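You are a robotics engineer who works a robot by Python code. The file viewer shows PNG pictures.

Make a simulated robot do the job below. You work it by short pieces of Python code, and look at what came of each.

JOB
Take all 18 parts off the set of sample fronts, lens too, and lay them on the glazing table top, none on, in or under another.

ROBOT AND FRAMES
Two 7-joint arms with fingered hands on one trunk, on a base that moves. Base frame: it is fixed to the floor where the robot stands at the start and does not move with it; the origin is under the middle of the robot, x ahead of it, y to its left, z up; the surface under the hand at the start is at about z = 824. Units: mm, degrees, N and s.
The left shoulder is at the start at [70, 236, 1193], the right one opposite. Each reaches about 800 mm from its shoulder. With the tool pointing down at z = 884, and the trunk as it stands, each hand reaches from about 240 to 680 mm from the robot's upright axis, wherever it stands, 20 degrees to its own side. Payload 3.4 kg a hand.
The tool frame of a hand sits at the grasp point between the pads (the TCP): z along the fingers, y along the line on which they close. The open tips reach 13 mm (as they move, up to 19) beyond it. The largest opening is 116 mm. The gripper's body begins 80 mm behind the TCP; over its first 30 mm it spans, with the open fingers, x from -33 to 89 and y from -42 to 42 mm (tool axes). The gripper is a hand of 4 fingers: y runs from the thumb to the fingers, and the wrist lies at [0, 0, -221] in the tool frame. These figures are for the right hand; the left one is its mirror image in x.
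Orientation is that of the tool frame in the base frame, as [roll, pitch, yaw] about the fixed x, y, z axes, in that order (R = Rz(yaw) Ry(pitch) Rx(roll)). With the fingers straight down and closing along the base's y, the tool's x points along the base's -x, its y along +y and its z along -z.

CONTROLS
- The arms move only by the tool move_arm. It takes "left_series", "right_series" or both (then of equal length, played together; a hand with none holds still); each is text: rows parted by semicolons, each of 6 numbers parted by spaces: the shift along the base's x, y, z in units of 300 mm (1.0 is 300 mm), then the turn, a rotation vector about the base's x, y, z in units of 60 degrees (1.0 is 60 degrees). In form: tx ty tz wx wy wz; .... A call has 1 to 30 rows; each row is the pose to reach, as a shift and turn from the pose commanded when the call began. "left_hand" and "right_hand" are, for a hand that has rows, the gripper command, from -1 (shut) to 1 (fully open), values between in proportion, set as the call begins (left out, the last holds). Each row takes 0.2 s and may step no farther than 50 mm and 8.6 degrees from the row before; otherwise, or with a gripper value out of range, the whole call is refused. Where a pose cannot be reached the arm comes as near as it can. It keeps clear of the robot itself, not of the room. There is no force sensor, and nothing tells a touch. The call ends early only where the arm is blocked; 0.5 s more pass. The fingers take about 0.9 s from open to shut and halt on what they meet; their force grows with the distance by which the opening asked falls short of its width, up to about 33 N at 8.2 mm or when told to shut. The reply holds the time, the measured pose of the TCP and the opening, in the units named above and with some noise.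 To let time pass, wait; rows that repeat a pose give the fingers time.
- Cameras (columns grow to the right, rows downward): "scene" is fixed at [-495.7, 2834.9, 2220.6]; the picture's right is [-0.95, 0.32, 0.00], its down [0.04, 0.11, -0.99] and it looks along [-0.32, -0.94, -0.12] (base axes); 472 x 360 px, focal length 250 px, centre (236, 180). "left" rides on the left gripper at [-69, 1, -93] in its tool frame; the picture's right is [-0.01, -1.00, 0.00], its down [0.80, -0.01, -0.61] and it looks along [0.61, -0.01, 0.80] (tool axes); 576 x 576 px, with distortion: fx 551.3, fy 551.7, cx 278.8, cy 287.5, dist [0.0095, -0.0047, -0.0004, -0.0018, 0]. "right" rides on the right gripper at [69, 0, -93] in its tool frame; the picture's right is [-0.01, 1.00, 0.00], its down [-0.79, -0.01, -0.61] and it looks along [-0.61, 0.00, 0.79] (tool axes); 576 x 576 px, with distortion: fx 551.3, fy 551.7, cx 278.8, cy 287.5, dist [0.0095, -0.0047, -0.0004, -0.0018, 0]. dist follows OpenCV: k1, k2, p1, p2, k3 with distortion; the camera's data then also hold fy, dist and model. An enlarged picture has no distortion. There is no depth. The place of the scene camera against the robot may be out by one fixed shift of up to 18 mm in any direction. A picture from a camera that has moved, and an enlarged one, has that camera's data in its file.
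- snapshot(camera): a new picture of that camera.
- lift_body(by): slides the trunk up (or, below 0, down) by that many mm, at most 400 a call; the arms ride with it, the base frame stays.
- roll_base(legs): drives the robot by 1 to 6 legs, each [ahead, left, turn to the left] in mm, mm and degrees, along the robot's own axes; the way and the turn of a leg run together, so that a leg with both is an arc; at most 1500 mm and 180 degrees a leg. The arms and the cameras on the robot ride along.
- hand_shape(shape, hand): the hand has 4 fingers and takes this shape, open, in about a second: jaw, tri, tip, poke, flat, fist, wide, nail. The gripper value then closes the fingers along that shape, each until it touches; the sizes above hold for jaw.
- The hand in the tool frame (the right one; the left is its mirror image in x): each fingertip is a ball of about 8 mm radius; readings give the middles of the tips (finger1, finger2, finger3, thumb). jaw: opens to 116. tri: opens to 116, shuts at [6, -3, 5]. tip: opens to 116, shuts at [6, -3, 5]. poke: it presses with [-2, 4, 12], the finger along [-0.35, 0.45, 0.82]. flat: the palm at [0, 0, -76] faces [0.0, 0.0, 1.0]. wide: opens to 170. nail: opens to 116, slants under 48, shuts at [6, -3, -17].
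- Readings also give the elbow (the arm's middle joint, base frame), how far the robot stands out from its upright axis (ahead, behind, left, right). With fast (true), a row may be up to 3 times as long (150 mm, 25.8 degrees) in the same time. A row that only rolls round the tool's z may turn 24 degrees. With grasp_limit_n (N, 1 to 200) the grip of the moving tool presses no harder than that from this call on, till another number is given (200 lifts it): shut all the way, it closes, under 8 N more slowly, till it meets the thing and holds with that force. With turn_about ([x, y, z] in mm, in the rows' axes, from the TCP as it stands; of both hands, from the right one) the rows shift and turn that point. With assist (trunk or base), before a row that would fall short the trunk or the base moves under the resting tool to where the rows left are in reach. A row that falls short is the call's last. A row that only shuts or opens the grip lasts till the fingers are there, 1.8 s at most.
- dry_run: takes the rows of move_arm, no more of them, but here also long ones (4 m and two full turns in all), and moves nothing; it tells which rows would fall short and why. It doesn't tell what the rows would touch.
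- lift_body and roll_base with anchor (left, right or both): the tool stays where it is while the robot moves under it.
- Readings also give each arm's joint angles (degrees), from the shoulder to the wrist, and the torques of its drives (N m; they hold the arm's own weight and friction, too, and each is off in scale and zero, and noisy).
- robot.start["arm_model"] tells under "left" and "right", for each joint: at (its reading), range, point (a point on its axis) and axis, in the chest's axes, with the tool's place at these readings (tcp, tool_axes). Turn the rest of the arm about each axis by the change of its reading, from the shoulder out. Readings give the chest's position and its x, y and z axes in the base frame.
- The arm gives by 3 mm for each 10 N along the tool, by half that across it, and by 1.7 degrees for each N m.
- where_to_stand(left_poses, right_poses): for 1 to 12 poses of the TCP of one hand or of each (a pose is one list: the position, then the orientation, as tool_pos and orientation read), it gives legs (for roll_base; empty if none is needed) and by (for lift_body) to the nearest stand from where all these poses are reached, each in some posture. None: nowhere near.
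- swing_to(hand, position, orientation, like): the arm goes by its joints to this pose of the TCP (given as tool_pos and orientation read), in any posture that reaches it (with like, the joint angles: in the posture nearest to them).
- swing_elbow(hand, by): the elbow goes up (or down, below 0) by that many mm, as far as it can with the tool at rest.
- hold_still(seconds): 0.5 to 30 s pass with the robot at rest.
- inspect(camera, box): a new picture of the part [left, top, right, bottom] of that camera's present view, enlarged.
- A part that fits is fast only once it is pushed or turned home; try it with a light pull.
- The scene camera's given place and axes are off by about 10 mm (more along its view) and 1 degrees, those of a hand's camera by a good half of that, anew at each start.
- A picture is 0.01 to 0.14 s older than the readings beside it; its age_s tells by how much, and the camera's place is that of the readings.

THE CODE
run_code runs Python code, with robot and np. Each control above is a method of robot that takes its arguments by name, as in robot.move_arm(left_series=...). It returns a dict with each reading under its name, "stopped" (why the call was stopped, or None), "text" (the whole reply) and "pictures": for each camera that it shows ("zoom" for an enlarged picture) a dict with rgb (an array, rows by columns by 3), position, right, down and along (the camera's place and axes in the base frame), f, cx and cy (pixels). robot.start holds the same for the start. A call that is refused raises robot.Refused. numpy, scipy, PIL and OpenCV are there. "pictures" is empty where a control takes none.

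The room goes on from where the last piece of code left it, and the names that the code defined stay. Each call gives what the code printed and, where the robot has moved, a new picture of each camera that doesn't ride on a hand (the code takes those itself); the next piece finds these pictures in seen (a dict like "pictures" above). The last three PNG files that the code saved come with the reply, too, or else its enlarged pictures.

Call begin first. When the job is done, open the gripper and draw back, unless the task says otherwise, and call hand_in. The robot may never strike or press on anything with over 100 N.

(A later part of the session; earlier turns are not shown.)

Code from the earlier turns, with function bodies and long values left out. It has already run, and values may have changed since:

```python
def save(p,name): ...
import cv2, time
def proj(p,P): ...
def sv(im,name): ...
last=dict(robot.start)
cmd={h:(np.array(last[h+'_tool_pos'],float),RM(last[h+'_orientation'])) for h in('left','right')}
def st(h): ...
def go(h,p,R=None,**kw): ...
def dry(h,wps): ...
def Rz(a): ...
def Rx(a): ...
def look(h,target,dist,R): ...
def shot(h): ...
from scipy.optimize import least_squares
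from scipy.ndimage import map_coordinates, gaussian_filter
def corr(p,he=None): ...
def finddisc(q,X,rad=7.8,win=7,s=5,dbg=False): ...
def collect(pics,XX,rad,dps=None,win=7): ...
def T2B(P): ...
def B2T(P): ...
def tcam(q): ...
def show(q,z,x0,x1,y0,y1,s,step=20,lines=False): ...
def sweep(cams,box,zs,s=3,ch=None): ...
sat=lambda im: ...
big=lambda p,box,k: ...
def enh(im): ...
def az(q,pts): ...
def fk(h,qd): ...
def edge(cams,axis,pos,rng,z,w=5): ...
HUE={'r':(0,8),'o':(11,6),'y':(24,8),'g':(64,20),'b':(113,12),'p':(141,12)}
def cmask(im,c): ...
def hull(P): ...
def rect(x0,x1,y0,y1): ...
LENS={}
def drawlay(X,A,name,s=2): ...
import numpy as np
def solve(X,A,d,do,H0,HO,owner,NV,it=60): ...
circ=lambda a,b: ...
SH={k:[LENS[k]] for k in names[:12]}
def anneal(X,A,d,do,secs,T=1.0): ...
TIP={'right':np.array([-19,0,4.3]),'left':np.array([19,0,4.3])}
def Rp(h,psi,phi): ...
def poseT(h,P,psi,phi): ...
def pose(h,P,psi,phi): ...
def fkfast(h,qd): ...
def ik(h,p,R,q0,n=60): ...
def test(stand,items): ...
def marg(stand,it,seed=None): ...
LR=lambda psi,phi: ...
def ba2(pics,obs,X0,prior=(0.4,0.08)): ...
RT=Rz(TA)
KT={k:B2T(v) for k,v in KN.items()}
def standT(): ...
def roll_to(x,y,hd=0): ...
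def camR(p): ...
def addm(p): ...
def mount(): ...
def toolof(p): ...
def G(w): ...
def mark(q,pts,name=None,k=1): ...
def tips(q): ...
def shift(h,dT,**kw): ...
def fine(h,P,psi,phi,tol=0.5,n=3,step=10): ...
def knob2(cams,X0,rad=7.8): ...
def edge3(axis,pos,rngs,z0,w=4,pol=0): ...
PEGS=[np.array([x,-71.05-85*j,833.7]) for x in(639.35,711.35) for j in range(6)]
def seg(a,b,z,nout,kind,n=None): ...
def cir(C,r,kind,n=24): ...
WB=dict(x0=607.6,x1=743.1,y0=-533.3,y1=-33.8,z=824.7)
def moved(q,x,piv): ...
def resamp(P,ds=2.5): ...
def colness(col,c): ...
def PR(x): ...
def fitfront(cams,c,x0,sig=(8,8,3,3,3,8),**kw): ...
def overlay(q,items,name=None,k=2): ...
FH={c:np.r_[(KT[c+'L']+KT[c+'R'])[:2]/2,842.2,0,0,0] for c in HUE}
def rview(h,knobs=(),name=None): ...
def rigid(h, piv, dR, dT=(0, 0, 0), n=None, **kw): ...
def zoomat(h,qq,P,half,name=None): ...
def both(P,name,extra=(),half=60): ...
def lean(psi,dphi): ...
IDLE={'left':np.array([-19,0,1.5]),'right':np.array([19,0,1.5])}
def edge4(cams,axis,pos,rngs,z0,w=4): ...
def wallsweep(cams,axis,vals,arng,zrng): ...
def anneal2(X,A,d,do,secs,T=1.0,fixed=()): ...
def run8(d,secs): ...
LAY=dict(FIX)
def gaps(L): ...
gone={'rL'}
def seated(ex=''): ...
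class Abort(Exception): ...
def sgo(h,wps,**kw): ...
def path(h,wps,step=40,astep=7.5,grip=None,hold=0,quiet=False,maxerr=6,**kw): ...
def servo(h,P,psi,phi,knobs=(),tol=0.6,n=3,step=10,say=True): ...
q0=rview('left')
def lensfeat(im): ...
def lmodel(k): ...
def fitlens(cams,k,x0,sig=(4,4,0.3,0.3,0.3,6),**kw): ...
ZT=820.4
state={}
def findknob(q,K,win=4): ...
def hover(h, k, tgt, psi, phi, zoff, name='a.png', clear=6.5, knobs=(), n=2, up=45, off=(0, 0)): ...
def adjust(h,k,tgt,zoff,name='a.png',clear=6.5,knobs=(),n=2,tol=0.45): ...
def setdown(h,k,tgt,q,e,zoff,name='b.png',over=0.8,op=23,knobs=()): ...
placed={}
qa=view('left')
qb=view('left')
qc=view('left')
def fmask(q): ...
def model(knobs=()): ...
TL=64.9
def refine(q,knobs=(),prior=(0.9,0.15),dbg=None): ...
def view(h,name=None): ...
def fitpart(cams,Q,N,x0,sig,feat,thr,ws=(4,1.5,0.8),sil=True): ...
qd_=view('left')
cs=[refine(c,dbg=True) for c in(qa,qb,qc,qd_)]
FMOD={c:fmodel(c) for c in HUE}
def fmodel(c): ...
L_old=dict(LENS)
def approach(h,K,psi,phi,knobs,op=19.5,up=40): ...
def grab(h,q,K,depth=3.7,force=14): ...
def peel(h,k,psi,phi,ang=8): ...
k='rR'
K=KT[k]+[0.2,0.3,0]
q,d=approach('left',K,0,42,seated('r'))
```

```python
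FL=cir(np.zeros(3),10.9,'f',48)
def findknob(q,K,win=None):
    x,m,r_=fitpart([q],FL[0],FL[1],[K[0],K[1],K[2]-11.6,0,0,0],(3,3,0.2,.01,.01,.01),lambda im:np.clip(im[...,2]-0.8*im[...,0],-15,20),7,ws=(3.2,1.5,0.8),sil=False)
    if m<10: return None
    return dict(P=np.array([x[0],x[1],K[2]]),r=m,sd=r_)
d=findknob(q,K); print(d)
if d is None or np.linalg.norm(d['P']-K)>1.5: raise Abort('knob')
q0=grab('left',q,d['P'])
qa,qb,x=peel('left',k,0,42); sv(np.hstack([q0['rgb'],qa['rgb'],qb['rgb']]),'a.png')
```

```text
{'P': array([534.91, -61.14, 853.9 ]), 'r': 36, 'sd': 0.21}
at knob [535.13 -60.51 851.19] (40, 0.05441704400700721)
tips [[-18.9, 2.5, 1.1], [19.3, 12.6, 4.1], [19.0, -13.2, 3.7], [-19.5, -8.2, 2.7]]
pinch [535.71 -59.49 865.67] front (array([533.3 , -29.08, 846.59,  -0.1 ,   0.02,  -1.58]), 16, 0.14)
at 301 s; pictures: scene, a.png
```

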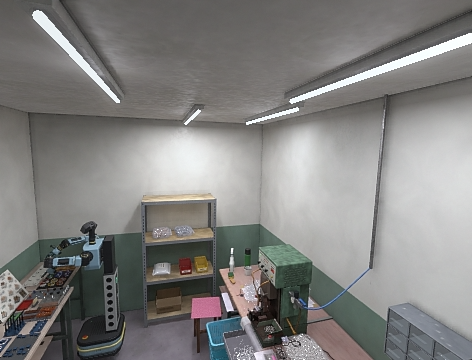

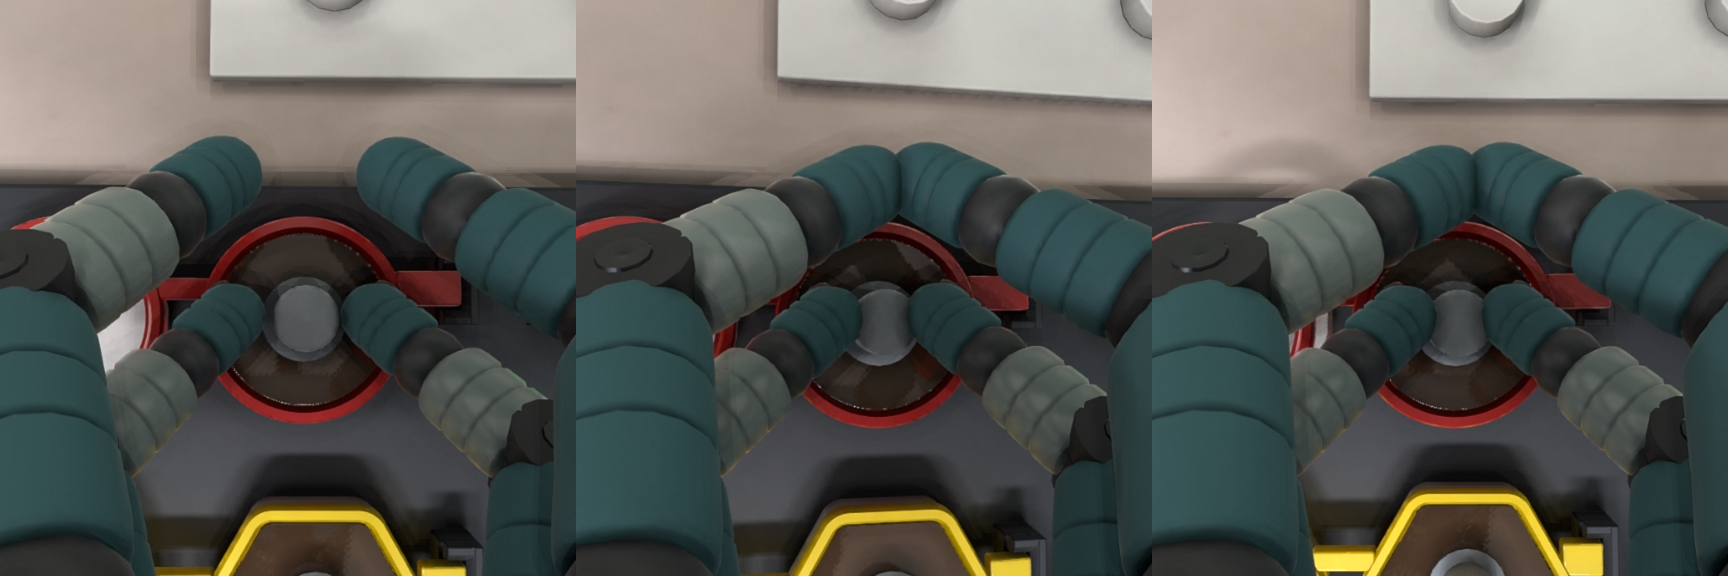

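```python
q=rview('left',seated('r')); x=fitfront([q],'r',FH['r']+[1,1.5,15,0,0,0],sig=(3,3,2,2,2,3)); print(q['pinch'],x)
e=FH['r'][:2]-x[0][:2]
if np.linalg.norm(e)>4 or abs(x[0][5])>3: raise Abort('off')
rigid('left',TIP['left']+Rp('left',0,42).T@np.array([0,31.4,0]),Rz(-x[0][5]),[e[0],e[1],-6],n=3)
q=rview('left',seated('r')); x=fitfront([q],'r',FH['r']+[0,0,9,0,0,0],sig=(3,3,2,2,2,3)); print(q['pinch'],x)
e=FH['r'][:2]-x[0][:2]
shift('left',[e[0]*.7,e[1]*.7,850.3-q['pinch'][2]],step=2,hold=1)
q=rview('left',seated('r')); x=fitfront([q],'r',FH['r'],sig=(3,3,2,2,2,3)); print(q['pinch'],x)
overlay(q,[(fmodel('r')[0],x[0])],'a.png',k=1.5);
```

```text
[535.67 -59.54 865.6 ] (array([534.5 , -28.41, 857.18,   0.05,   0.03,   0.05]), 19, 0.02)
[536.33 -59.7  859.65] (array([535.11, -28.64, 851.04,   0.29,  -0.05,  -0.07]), 19, 0.02)
[535.44 -59.91 851.97] (array([534.58, -28.89, 843.22,   0.  ,  -0.11,  -0.3 ]), 20, 0.02)
at 304 s; pictures: scene, a.png
```

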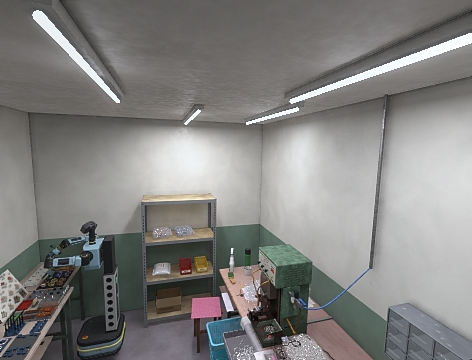

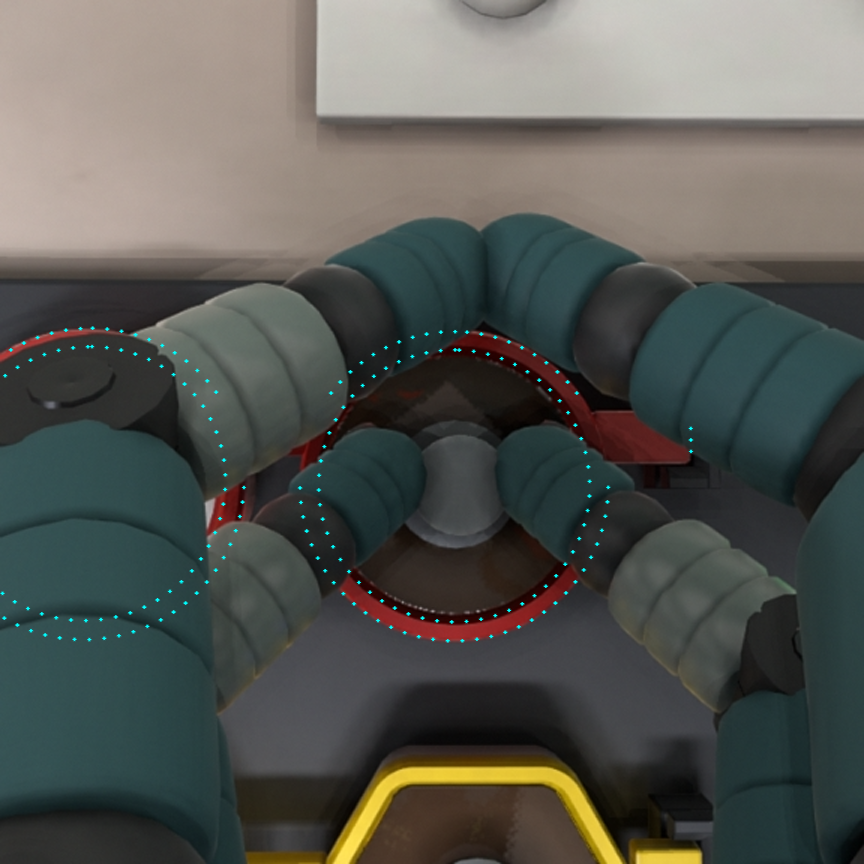

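```python
go('left',cmd['left'][0],grip=-1,grasp_limit_n=24,hold=1,quiet=True); print(last['left_fingertips'])
piv=TIP['left']+Rp('left',0,42).T@np.array([0,14,-9.])
ims=[]
for a in(9,6,6):
    rigid('left',piv,Rx(-a),[0,0,-0.3],n=3,hold=1); q=rview('left',seated('r')); print(q['pinch'],last['left_fingertips'],last['left_joint torques']); ims.append(q['rgb'])
    print(fitfront([q],'r',FH['r']+[0,0,2,0,0,0],sig=(3,3,3,4,2,3)))
sv(np.hstack(ims),'a.png')
```

```text
[[-18.9, 2.4, 0.0], [19.4, 12.2, 2.8], [18.4, -12.4, 3.7], [-19.5, -6.9, 1.0]]
[535.53 -58.78 853.29] [[-18.9, 2.4, 0.0], [19.0, 10.2, 3.0], [19.3, -14.2, 4.2], [-19.5, -6.9, 1.0]] [9.6, 0.01, 4.83, -0.19, 0.04, -0.12, 0.53]
(array([533.98, -29.21, 844.29,  -0.14,  -0.  ,   0.08]), 19, 0.02)
[535.44 -58.34 854.36] [[-18.9, 2.4, 0.0], [18.7, 10.0, 2.8], [19.2, -13.7, 4.7], [-19.5, -6.9, 1.0]] [9.9, 0.08, 4.81, -0.67, -0.23, -0.2, 0.49]
(array([533.85, -29.38, 844.25,  -0.73,   0.  ,  -0.17]), 23, 0.03)
[536.28 -57.46 853.68] [[-18.9, 2.4, 0.0], [19.5, 9.5, 2.8], [19.1, -12.1, 3.8], [-19.5, -6.9, 1.0]] [9.66, 0.15, 4.4, 0.19, 0.01, 0.03, 0.21]
(array([534.08, -29.2 , 843.46,   0.65,  -0.1 ,   0.18]), 27, 0.04)
at 320 s; pictures: scene, a.png
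```

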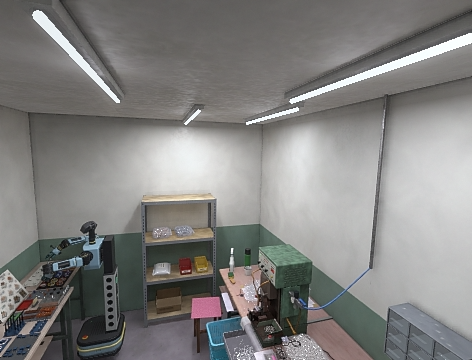

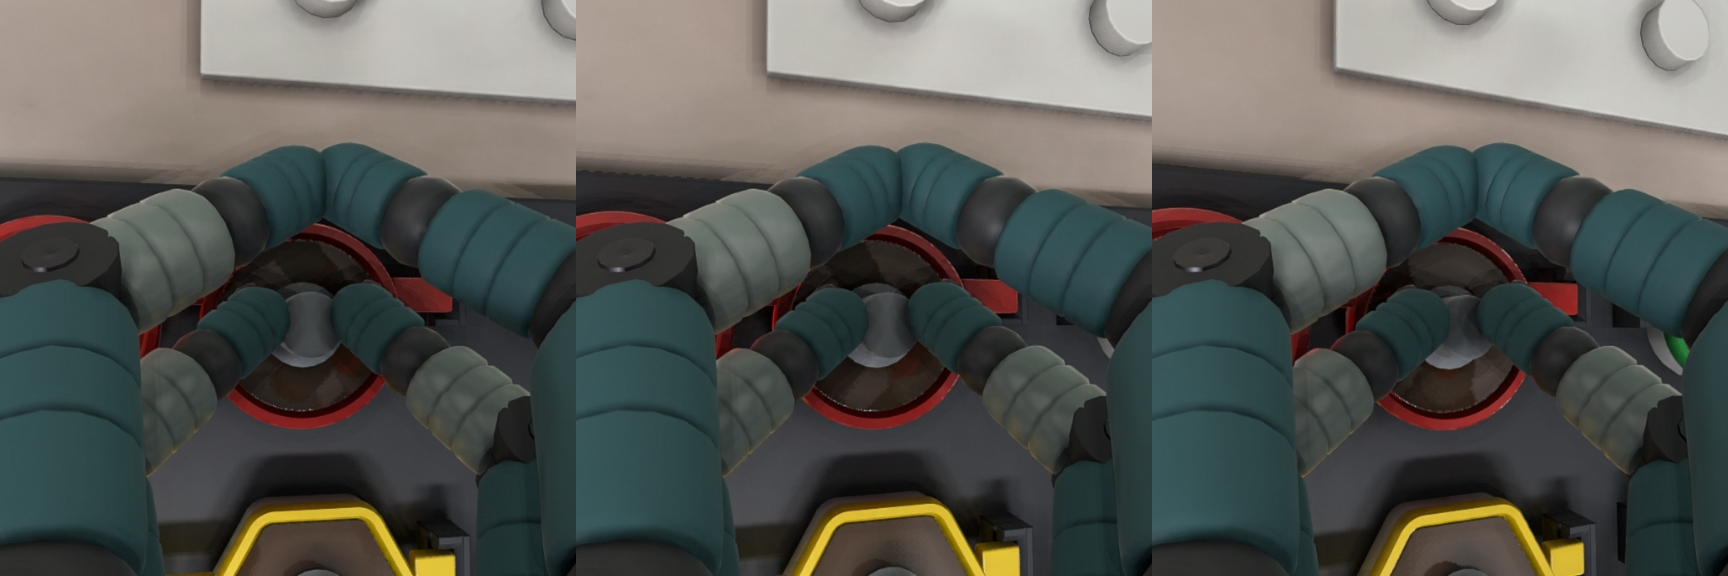

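```python
rigid('left',piv,Rx(6),[0,0,0.6],n=2)
go('left',cmd['left'][0],grip=G(19),grasp_limit_n=14,hold=1,quiet=True); qa=rview('left',seated('r')); print(last['left_fingertips'])
shift('left',[0,0,5],step=2); qb=rview('left',seated('r')); print(fitfront([qb],'r',FH['r']+[0,0,2,0,0,0],sig=(3,3,3,4,2,3)))
shift('left',[0,0,8],step=2); qc=rview('left',seated('r')); print(fitfront([qc],'r',FH['r']+[0,0,2,0,0,0],sig=(3,3,3,4,2,3)))
sv(np.hstack([qa['rgb'],qb['rgb'],qc['rgb']]),'a.png')
```

```text
[[-18.7, 17.6, 5.8], [18.7, 16.5, 4.1], [18.8, -16.8, 5.8], [-19.3, -17.4, 4.2]]
(array([533.98, -29.54, 843.27,   0.89,  -0.46,   0.37]), 46, 0.08)
(array([533.93, -29.23, 843.68,   0.72,  -0.36,   0.33]), 43, 0.07)
at 329 s; pictures: scene, a.png
```

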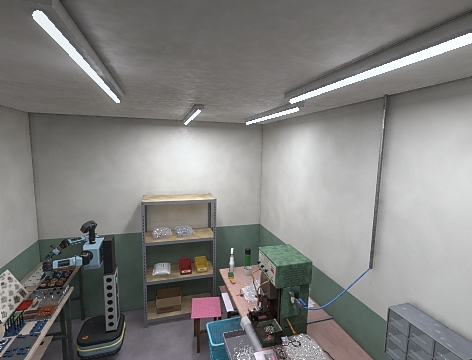

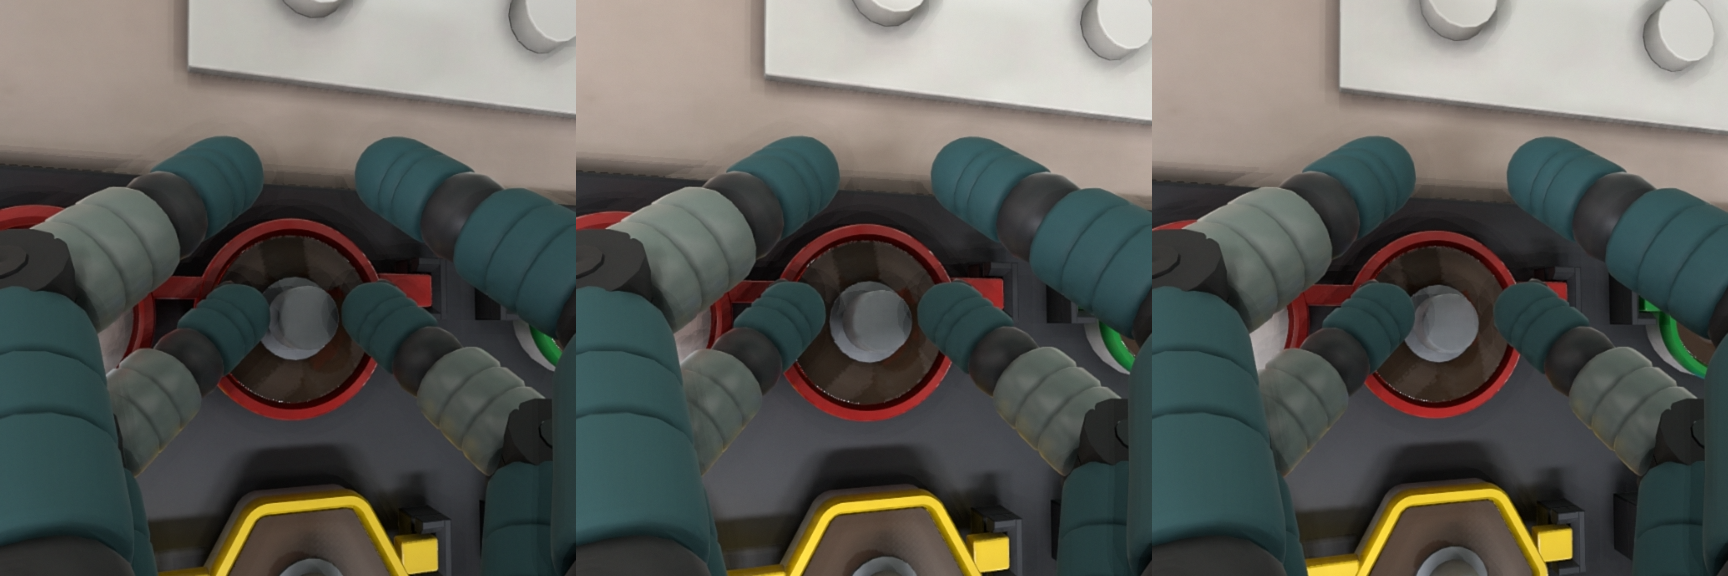

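```python
def frontz(q,c,dz=2):
    best=None
    for z in(0.5,4,8,12):
        x=fitfront([q],c,FH[c]+[0,0,z,0,0,0],sig=(2,2,3,1.0,0.5,2))
        if best is None or x[1]*(0.4-x[2])>best[1]*(0.4-best[2]): best=x
    return best
def lever(h,k,psi,a1=9,a2=4):
    rigid(h,TIP[h],lean(psi,-a1),n=5); rigid(h,IDLE[h],lean(psi,-a2),n=3,hold=1); qa=view(h); print('levered',qa['pinch'],last[h+'_fingertips'])
    rigid(h,TIP[h],lean(psi,6),[0,0,5],n=4); qb=rview(h,seated(k[0])); x=frontz(qb,k[0]); print('pinch',qb['pinch'],qb['fit'][:2],'front',x)
    return qa,qb,x
shift('left',[0,0,30],step=15)
k='rR'; K=KT[k]+[-0.2,0.2,0]
sgo('left',[pose('left',K+[0,0,60],30,20),pose('left',K+[0,0,50],90,5)],quiet=True); st('left')
q,d=approach('left',K,90,5,seated('r'))
mark(q,tips(q)+[(K,7.8)],'b.png',1.5)
if d is None or np.linalg.norm(d['P']-K)>1.8: raise Abort('knob')
q0=grab('left',q,(d['P']+K)/2)
qa,qb,x=lever('left',k,90); sv(np.hstack([q0['rgb'],qa['rgb'],qb['rgb']]),'a.png')
```

```text
left [533.7, -67.5, 911.0] [179.9, 5.1, -92.8] w 18.6 q [89.6, 6.1, -91.6, 70.4, -92.0, 92.9, 64.1] t 333.5
servo left pinch [533.49 -60.97 863.66] err [0.81 0.09 0.24] 0.26 its 2 fit 54 0.09 [-1.09  0.08 -0.58]
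knob seen at (array([534.2, -60.6, 853.9]), 35, 0.1) expected [534.31 -60.88 853.9 ]
at knob [534.57 -60.72 851.84] (39, 0.07835640483582346)
tips [[-18.9, 4.5, 0.8], [19.0, 13.2, 4.1], [18.5, -12.8, 3.8], [-18.5, -7.1, 2.3]]
levered [536.1  -60.26 855.5 ] [[-19.4, 5.1, 1.2], [19.0, 13.2, 4.1], [18.5, -12.8, 3.8], [-19.3, -6.3, 1.1]]
pinch [534.99 -60.55 857.82] (62, 0.08517324127920423) front (array([534.66, -30.18, 842.7 ,  -0.02,  -0.03,   0.21]), 30, 0.04)
at 350 s; pictures: scene, b.png, a.png
```

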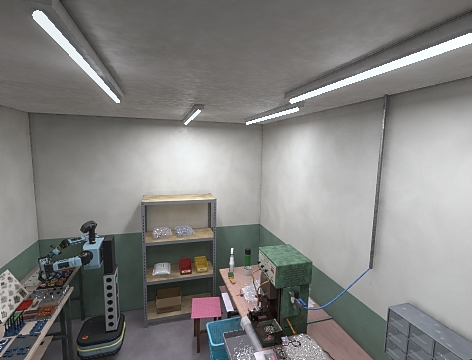

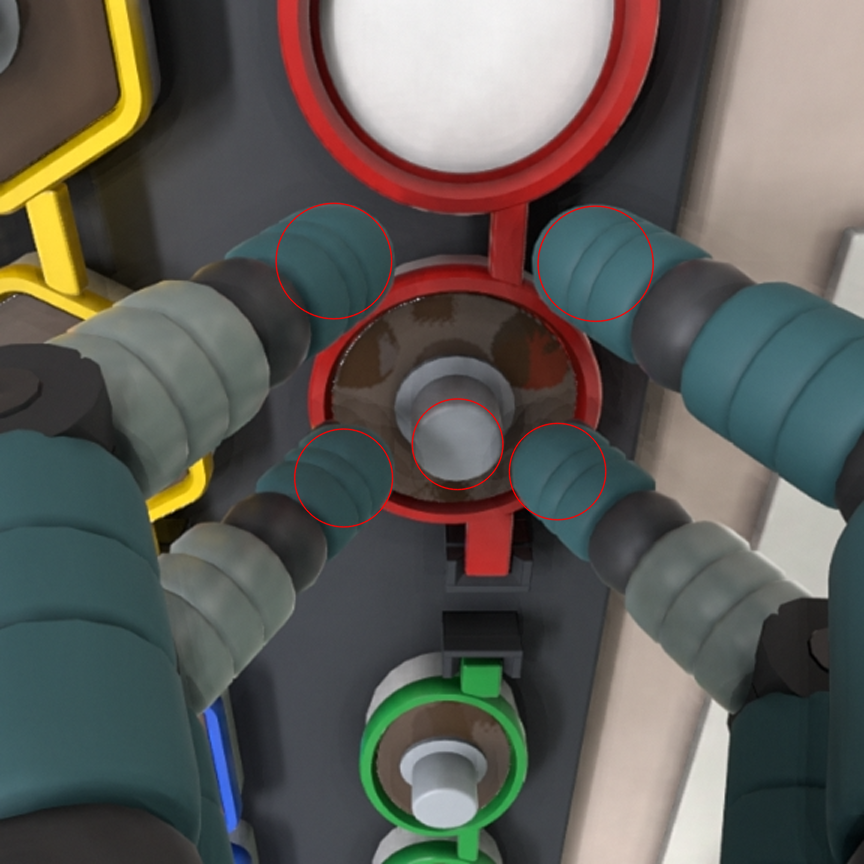

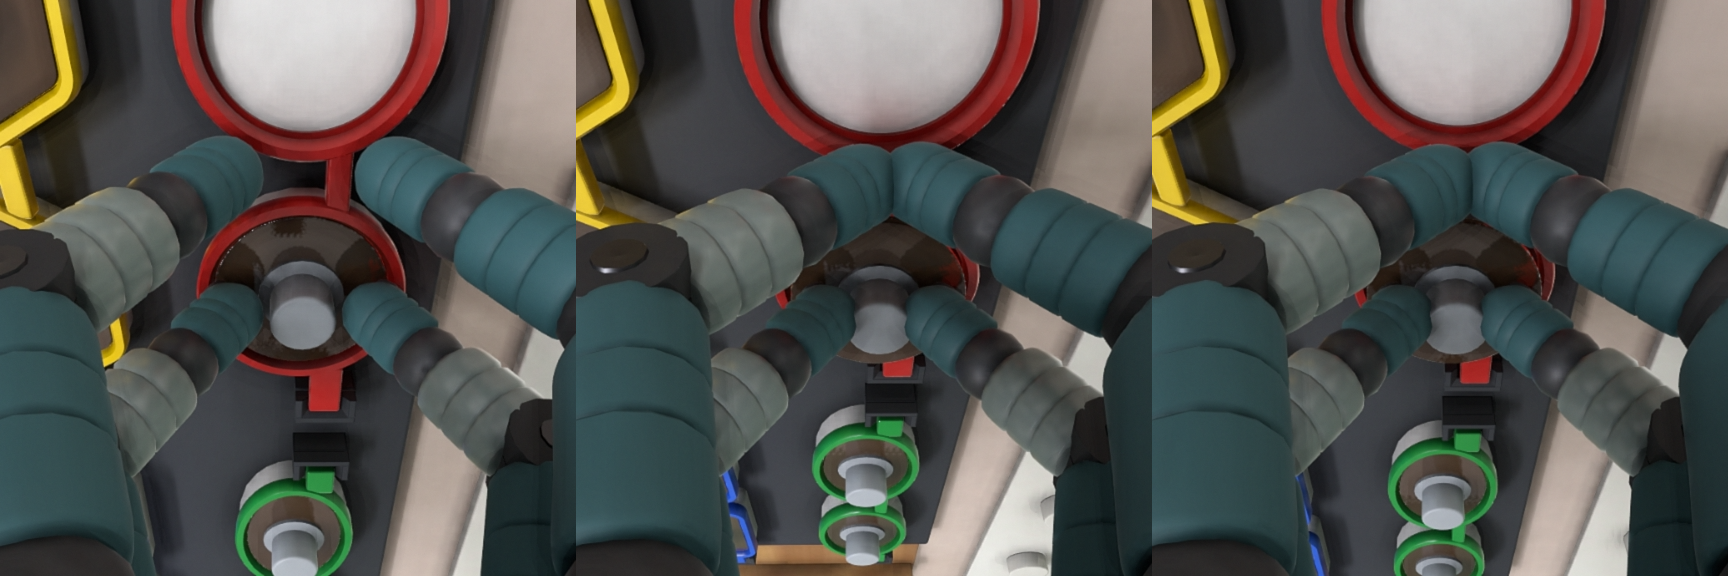

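```python
gone.add('rR')
def tempdown(h,xy,psi,phi,zs=ZT,knobs=(),up=45,op=24):
    zt=zs+14.6-2.7; P=np.array([xy[0],xy[1],zt+7])
    sgo(h,[pose(h,P+[0,0,up],psi,phi)],step=25,quiet=True); sgo(h,[pose(h,P+[0,0,8],psi,phi)],step=12,quiet=True); sgo(h,[pose(h,P,psi,phi)],step=4,quiet=True)
    q=rview(h,knobs); e=P-q['pinch']
    if np.linalg.norm(e)>6: raise Abort('tempdown %s'%e)
    shift(h,[e[0],e[1],zt-1.0-q['pinch'][2]],step=2,hold=1); q0=rview(h,knobs); print('down',q0['pinch'],'aim',zt,q0['fit'][:2])
    go(h,cmd[h][0],grip=G(op),hold=1,quiet=True); shift(h,[0,0,10],step=4); shift(h,[0,0,20],step=12); q=rview(h,knobs)
    K=np.array([q0['pinch'][0],q0['pinch'][1],zs+14.6]); d=findknob(q,K); print('knob at',d)
    return q0,q,(K if d is None else d['P'])
rigid('left',TIP['left'],lean(90,7),[0,0,12],n=3); shift('left',[0,0,25],step=15)
sgo('left',[pose('left',[560,0,900],20,5)],quiet=True)
q0,q1_,K=tempdown('left',(612,20),-40,4)
q,d=approach('left',K,0,45,(),op=19.5)
if d is None or np.linalg.norm(d['P']-K)>2.5: raise Abort('knob')
q2=grab('left',q,d['P'],depth=3.4)
shift('left',[0,0,15],step=4)
sv(np.hstack([q0['rgb'],q1_['rgb'],q2['rgb']]),'b.png')
q,e=hover('left','rR',LAY['rR'],0,45,2.7,up=25)
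```

```text
down [611.55  20.09 831.35] aim 832.3 (17, 0.14532344329416938)
knob at {'P': array([612.28,  22.01, 835.  ]), 'r': 35, 'sd': 0.18}
servo left pinch [611.11  21.6  845.17] err [ 1.17  0.41 -0.17] 0.09 its 2 fit 16 0.05 [-0.    0.15  0.09]
knob seen at (array([611.87,  21.75, 835.  ]), 42, 0.1) expected [612.28  22.01 835.  ]
at knob [613.02  22.17 831.64] (13, 0.1328996840277071)
tips [[-18.2, 3.2, 0.5], [18.9, 13.5, 4.6], [19.0, -12.9, 4.0], [-19.3, -7.6, 1.4]]
lens [723.71  41.13 827.01  -0.01] 26 0.1 pinch [725.31  41.57 837.78] fit 16 0.2 err [-0.11 -0.33  1.02] 0
at 388 s; pictures: scene, b.png, a.png
```

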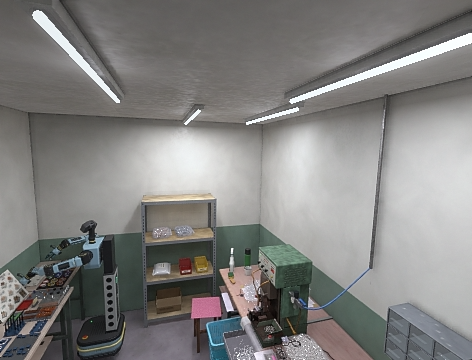

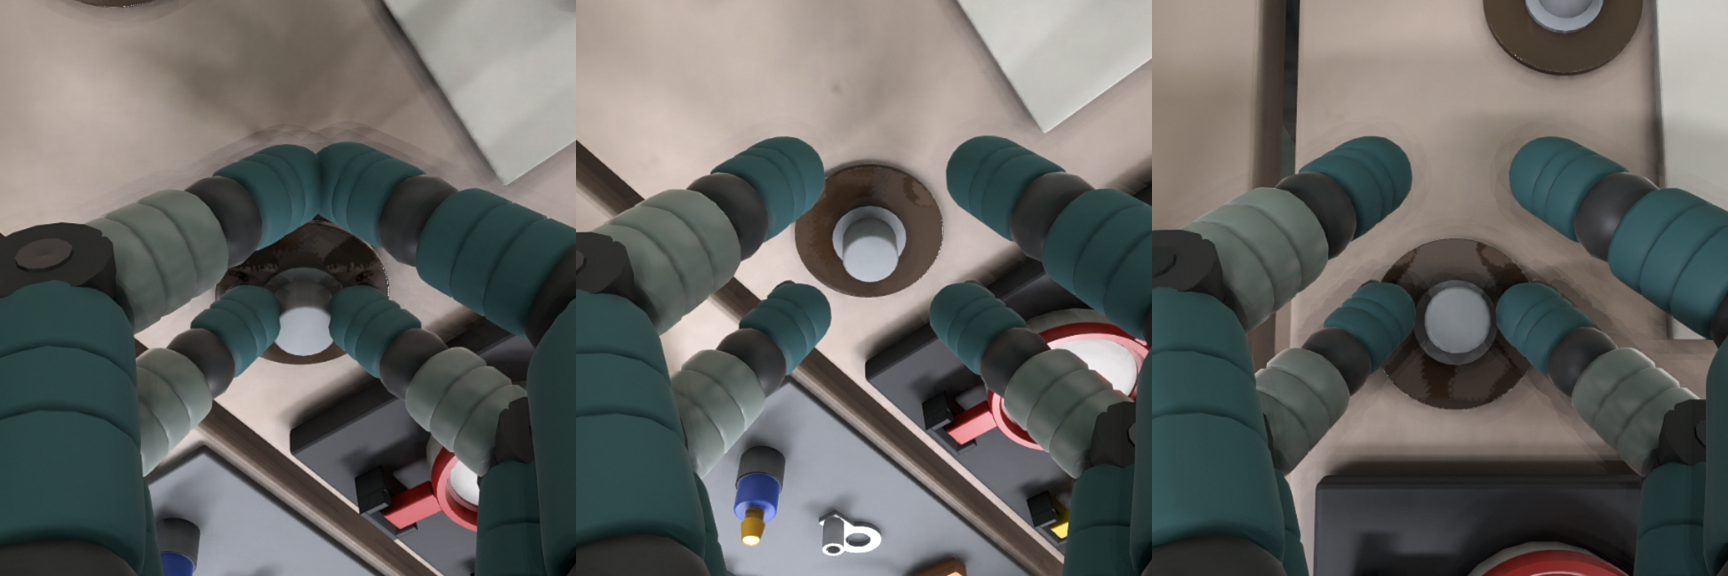

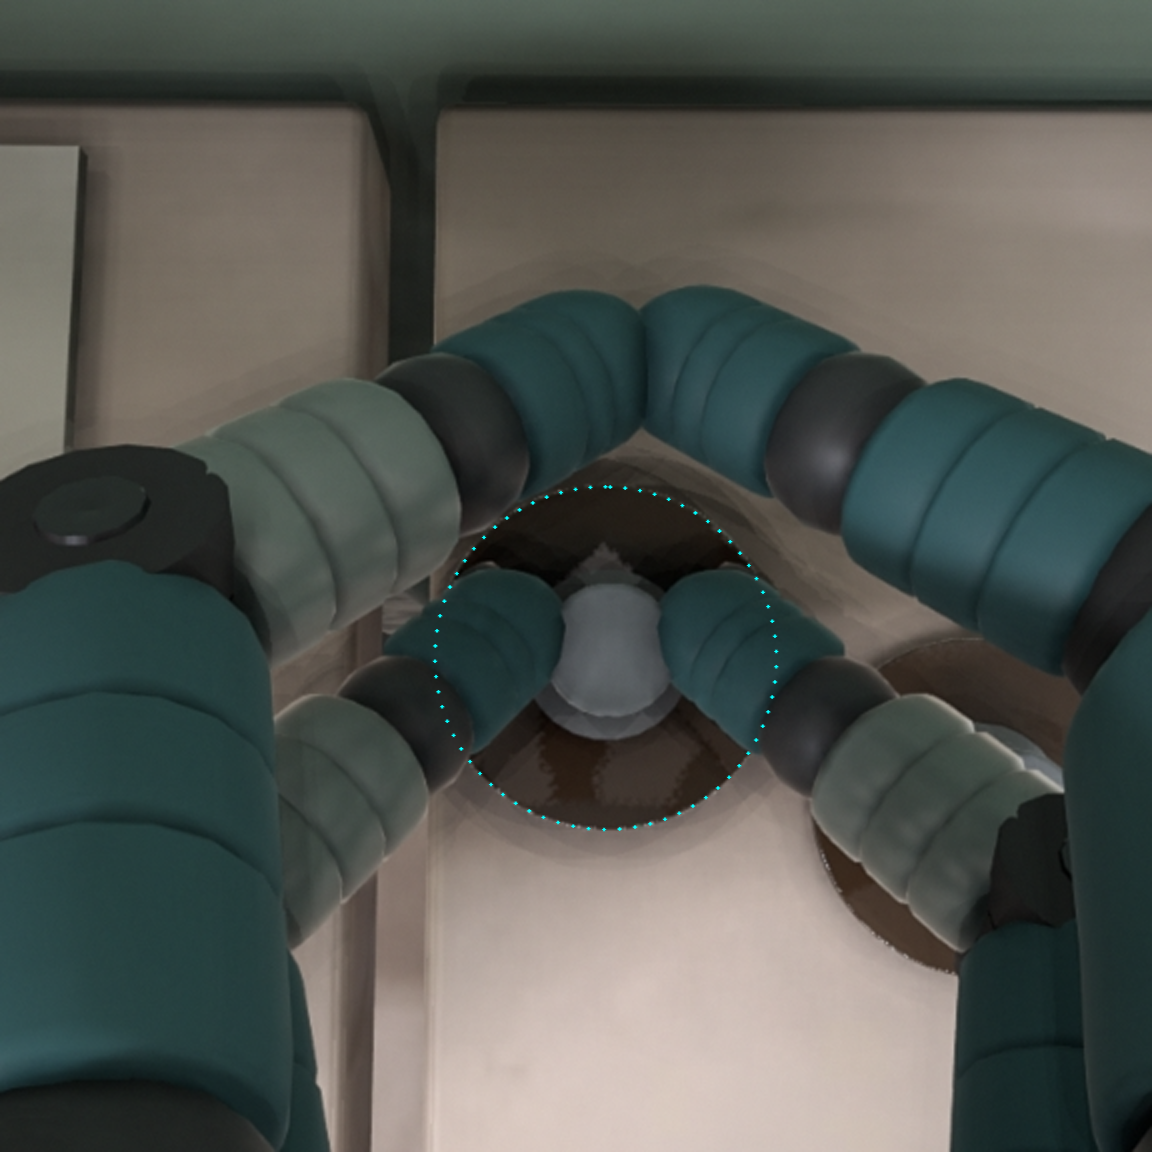

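```python
q=setdown('left','rR',LAY['rR'],q,e,3.2,op=20.5)
```

```text
down [725.83  40.83 830.62] aim 831.8
placed rR [724.47  41.36   1.7 ] 46 0.05 target (723.6, 40.8, 0.0)
at 397 s; pictures: scene, b.png
```

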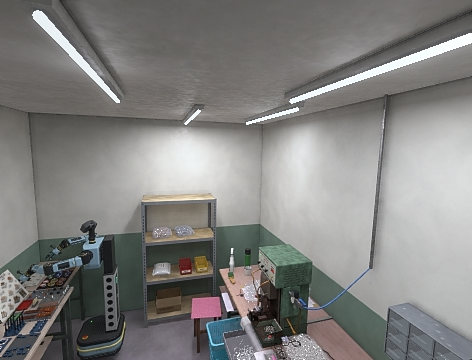

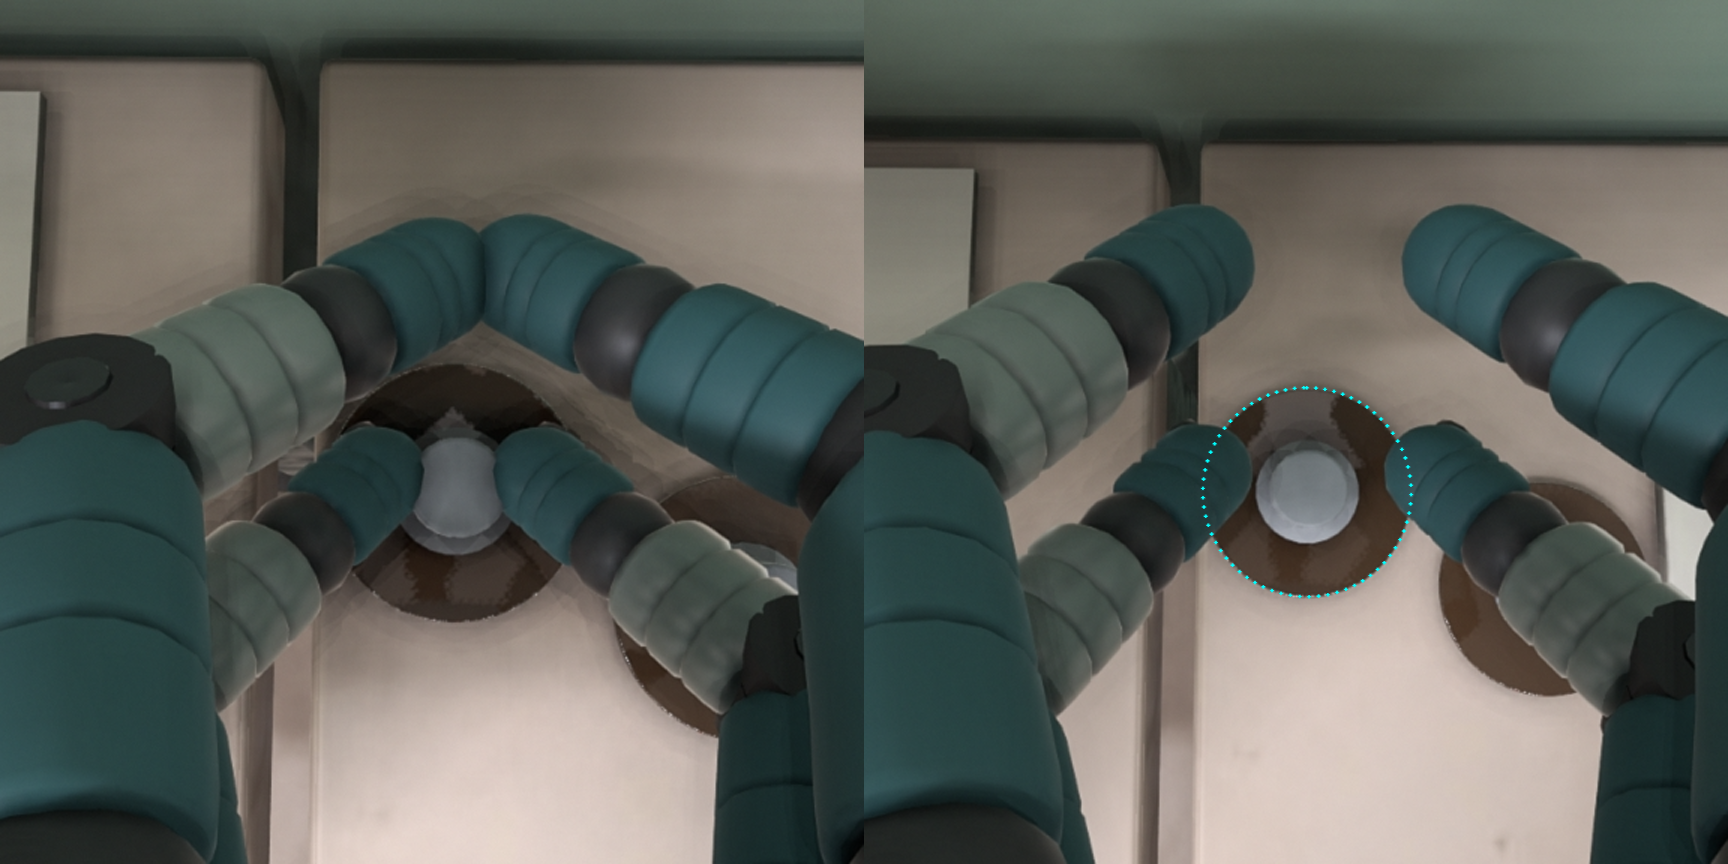

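```python
def park(h):
    if h=='left': sgo(h,[pose(h,[500,150,1000],-20,30)],quiet=True)
    else: sgo(h,[pose(h,[580,-330,990],-10,40)],quiet=True)
sgo('left',[pose('left',[660,40,930],0,45)],quiet=True); park('left'); st('left')
PHI=56
print(dry('right',[pose('right',[534.5,-29.6,890],0,PHI),pose('right',[534.5,-29.6,845],0,PHI),pose('right',[700,-105,880],0,PHI),pose('right',[772,-105,860],0,PHI),pose('right',[772,-105,828],0,PHI)]))
P=np.r_[FH['r'][:2],860]
sgo('right',[pose('right',P+[0,0,50],0,PHI)],grip=G(25),quiet=True); sgo('right',[pose('right',P,0,PHI)],step=12); print(last['right_elbow'],last['stands out'])
q=servo('right',P,0,PHI,seated(),n=2)
x=fitfront([q],'r',FH['r']+[0,0,0.8,0,0,0],sig=(2,2,0.3,0.3,0.3,1)); print(x)
im=overlay(q,[(fmodel('r')[0],x[0])],k=1.5); sv(np.hstack([im,mark(q,tips(q),k=1.5)]),'a.png')
```

```text
left [522.5, 124.9, 1012.3] [179.8, 30.2, 157.2] w 20.3 q [100.6, 65.4, -89.1, 126.0, -100.7, 73.1, -47.1] t 400.1
every row is in reach
right fingertips at the last pose, as now bent (base frame): [[786.0, -170.0, 858.0], [765.0, -169.0, 826.0], [768.0, -113.0, 826.0], [789.0, -114.0, 858.0]]
right [540.1, -55.1, 876.1] [179.5, -56.1, -2.0] w 25.5 q [77.0, 17.0, -104.4, 109.9, -164.0, 88.5, 13.6] t 404.8
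[347.9, -345.2, 1074.6] [539.0, 263.0, 537.0, 347.0]
servo right pinch [534.65 -28.63 860.77] err [-0.15 -0.97 -0.77] 0.39 its 2 fit 64 0.12 [0.05 0.6  0.32]
(array([534.55, -30.12, 842.97,  -0.03,  -0.02,   0.26]), 59, 0.11)
at 408 s; pictures: scene, a.png
```

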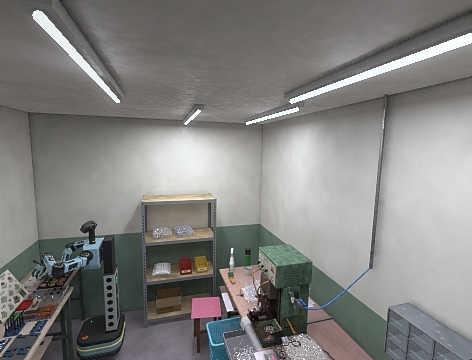

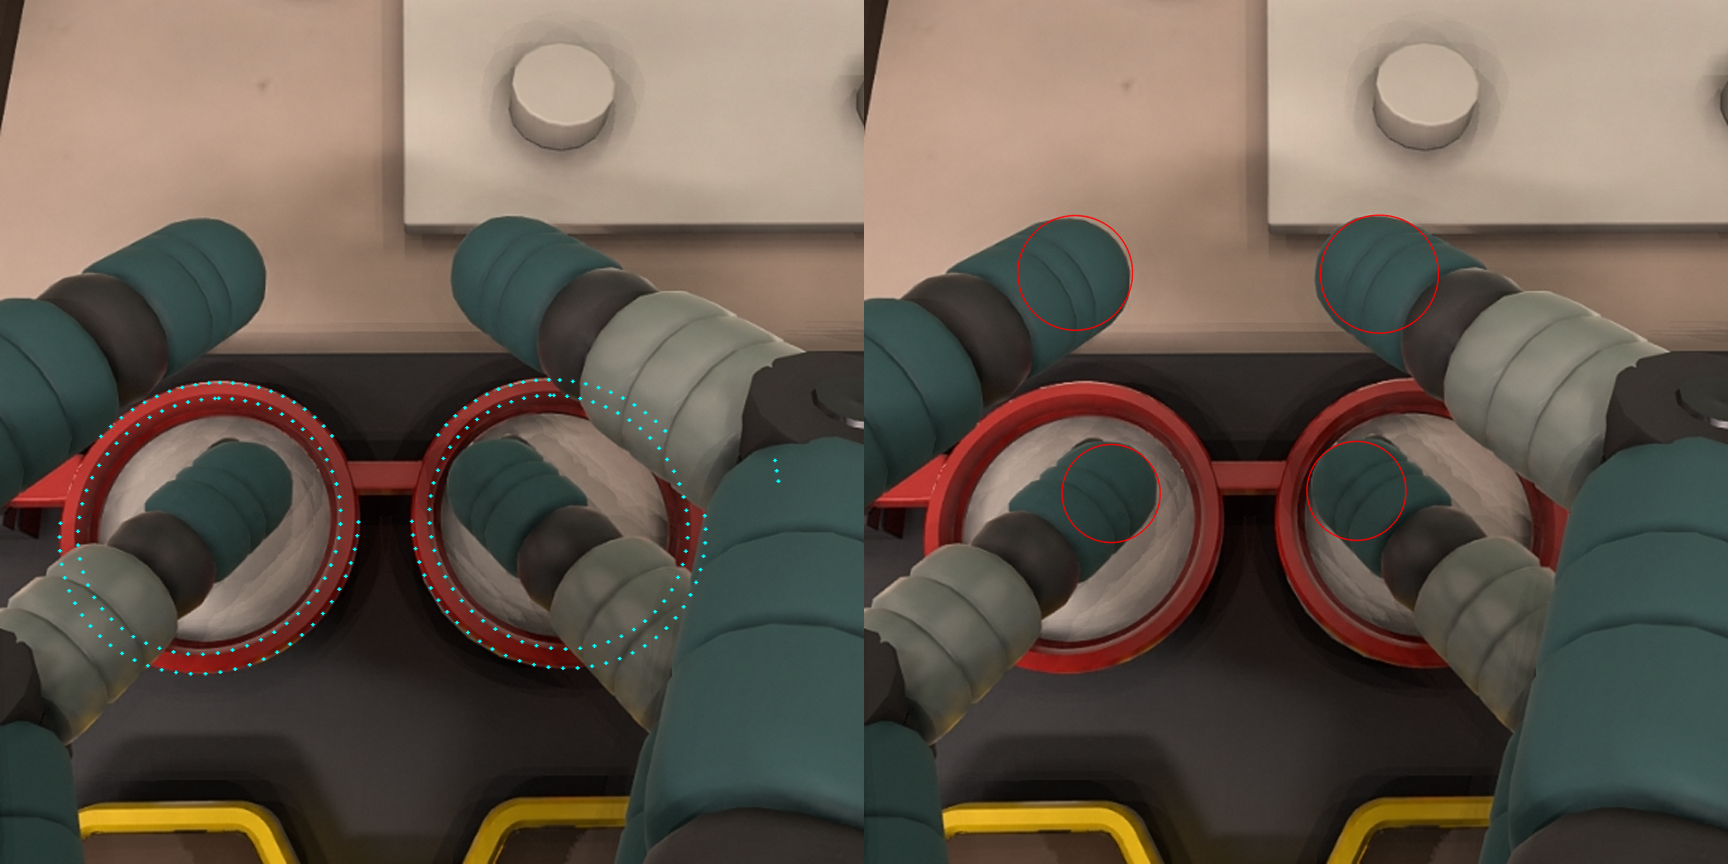

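```python
e=np.r_[x[0][:2],849]-q['pinch']; shift('right',e,step=3,hold=1); q=rview('right',seated()); print(q['pinch'],last['right_joint torques'])
for i in range(2):
    shift('right',[0,0,-2],step=2,hold=1); q=rview('right',seated()); print(q['pinch'],q['fit'][:2],last['right_joint torques'],last['right_fingertips'])
q0=q
go('right',cmd['right'][0],grip=G(4),grasp_limit_n=8,hold=1,quiet=True); qa=rview('right',seated()); print(qa['pinch'],last['right_fingertips'])
print(fitfront([qa],'r',FH['r']+[0,0,0.8,0,0,0],sig=(2,2,2,2,3,2)))
shift('right',[0,0,7],step=2,hold=1); qb=rview('right',seated()); print(qb['pinch'],last['right_fingertips']); print(frontz(qb,'r'))
sv(np.hstack([q0['rgb'],qa['rgb'],qb['rgb']]),'a.png')
```

```text
[533.78 -30.35 848.99] [11.99, -1.05, 6.6, 0.31, -0.86, 0.19, 0.03]
[533.73 -30.03 847.15] (48, 0.1028702219311807) [11.28, 0.36, 5.93, 0.43, -0.44, 0.15, -0.02] [[19.1, 20.3, 4.0], [-19.1, 19.2, 4.3], [-18.6, -19.9, 3.8], [19.1, -20.0, 5.1]]
[533.41 -29.65 847.05] (52, 0.0900539237710875) [8.93, 0.15, 3.67, 0.67, 0.71, -0.2, -0.1] [[19.1, 20.3, 4.0], [-19.1, 19.2, 4.3], [-19.3, -19.4, 4.9], [19.1, -20.0, 5.1]]
[533.82 -30.28 846.88] [[18.3, 6.7, 1.6], [-18.3, 11.0, 3.6], [-19.5, -12.3, 3.9], [19.2, -5.7, 2.9]]
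(array([534.61, -29.31, 843.05,  -0.01,  -0.04,   0.09]), 3, 0.03)
[534.29 -30.61 851.57] [[19.4, 9.8, 3.7], [-19.4, 9.7, 4.7], [-18.9, -10.2, 5.0], [19.2, -10.1, 5.5]]
(array([534.84, -30.09, 842.63,  -0.03,   0.  ,   0.24]), 8, 0.06)
at 416 s; pictures: scene, a.png
```

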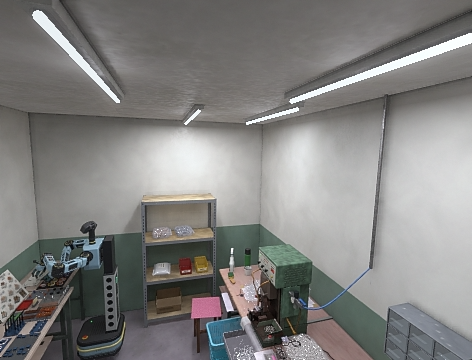

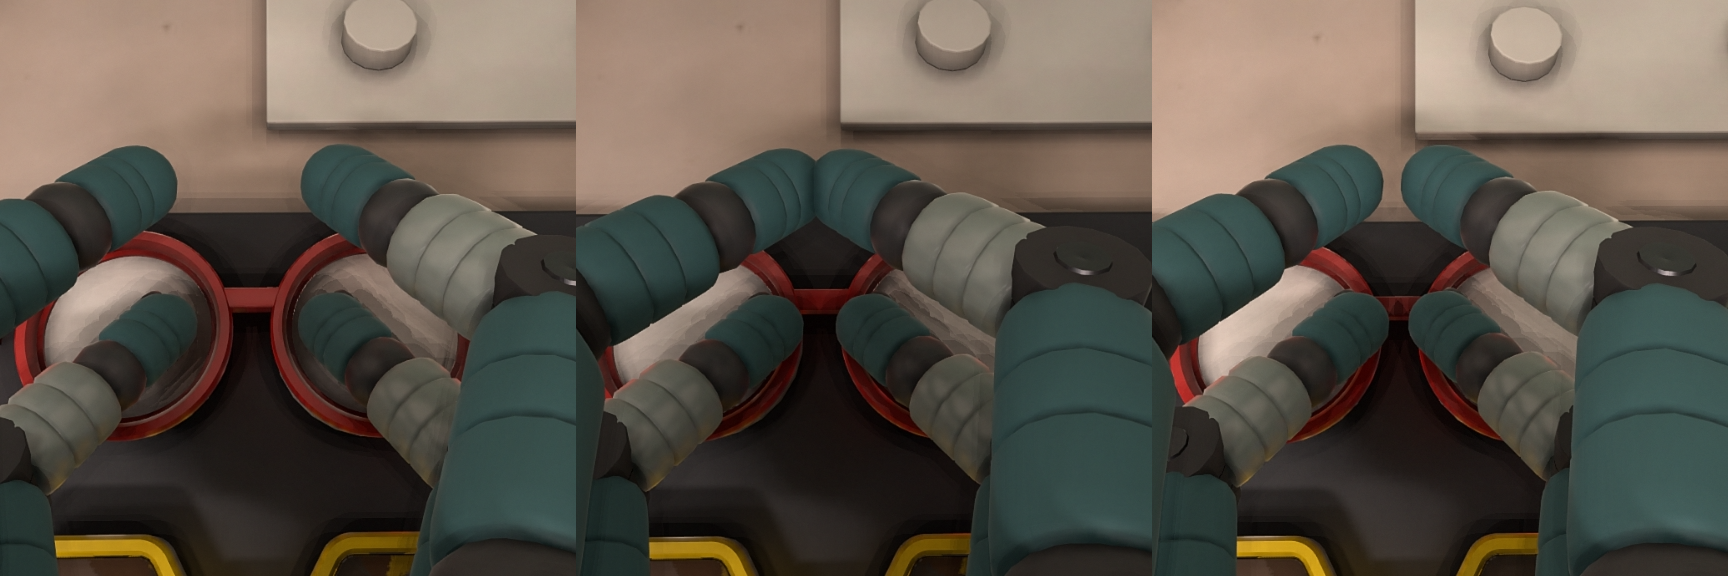

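```python
shift('right',[0,0,8],step=4)
PHI=52; FOFF=4.3
P=np.array([x[0][0]-FOFF,x[0][1],858.])
sgo('right',[pose('right',P,0,PHI)],grip=G(62),grasp_limit_n=200,hold=2)
wv=look('left',T2B([534,-20,845]),300,RT@Rp('left',-85,75)); print(dry('left',[wv]).split('\n')[0])
q=servo('right',P,0,PHI,seated(),n=2)
shift('right',np.r_[P[:2],846.3]-q['pinch'],step=3,hold=1); q0=rview('right',seated()); print(q0['pinch'],last['right_joint torques'],last['right_fingertips'])
ims=[q0['rgb']]
for w in(76,84):
    go('right',cmd['right'][0],grip=G(w),hold=1,quiet=True); q=rview('right',seated()); print(w,q['pinch'],last['right_fingertips'],last['right_grip_width']); ims.append(q['rgb'])
sv(np.hstack(ims),'a.png')
```

```text
right [536.9, -54.8, 874.7] [-179.8, -51.9, -2.6] w 61.3 q [88.5, 14.5, -112.3, 110.4, -151.7, 83.2, 21.1] t 417.6
every row is in reach
servo right pinch [530.43 -30.29 857.8 ] err [-0.18  0.17  0.2 ] 0.36 its 1 fit 48 0.1 [-0.05 -0.47  0.75]
[529.76 -29.42 847.14] [11.44, -0.77, 6.0, 0.39, -0.5, 0.07, 0.07] [[18.7, 39.1, 4.8], [-18.9, 39.2, 5.3], [-19.3, -38.3, 4.6], [19.7, -38.4, 5.1]]
76 [530.06 -29.48 846.93] [[19.1, 45.6, 5.3], [-19.0, 46.8, 4.7], [-19.4, -46.4, 5.1], [18.8, -45.0, 5.2]] 76.3
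84 [530.46 -29.6  847.34] [[18.7, 49.9, 5.7], [-19.0, 46.8, 4.7], [-18.8, -48.2, 5.1], [19.2, -50.1, 4.6]] 84.0
at 425 s; pictures: scene, a.png
```

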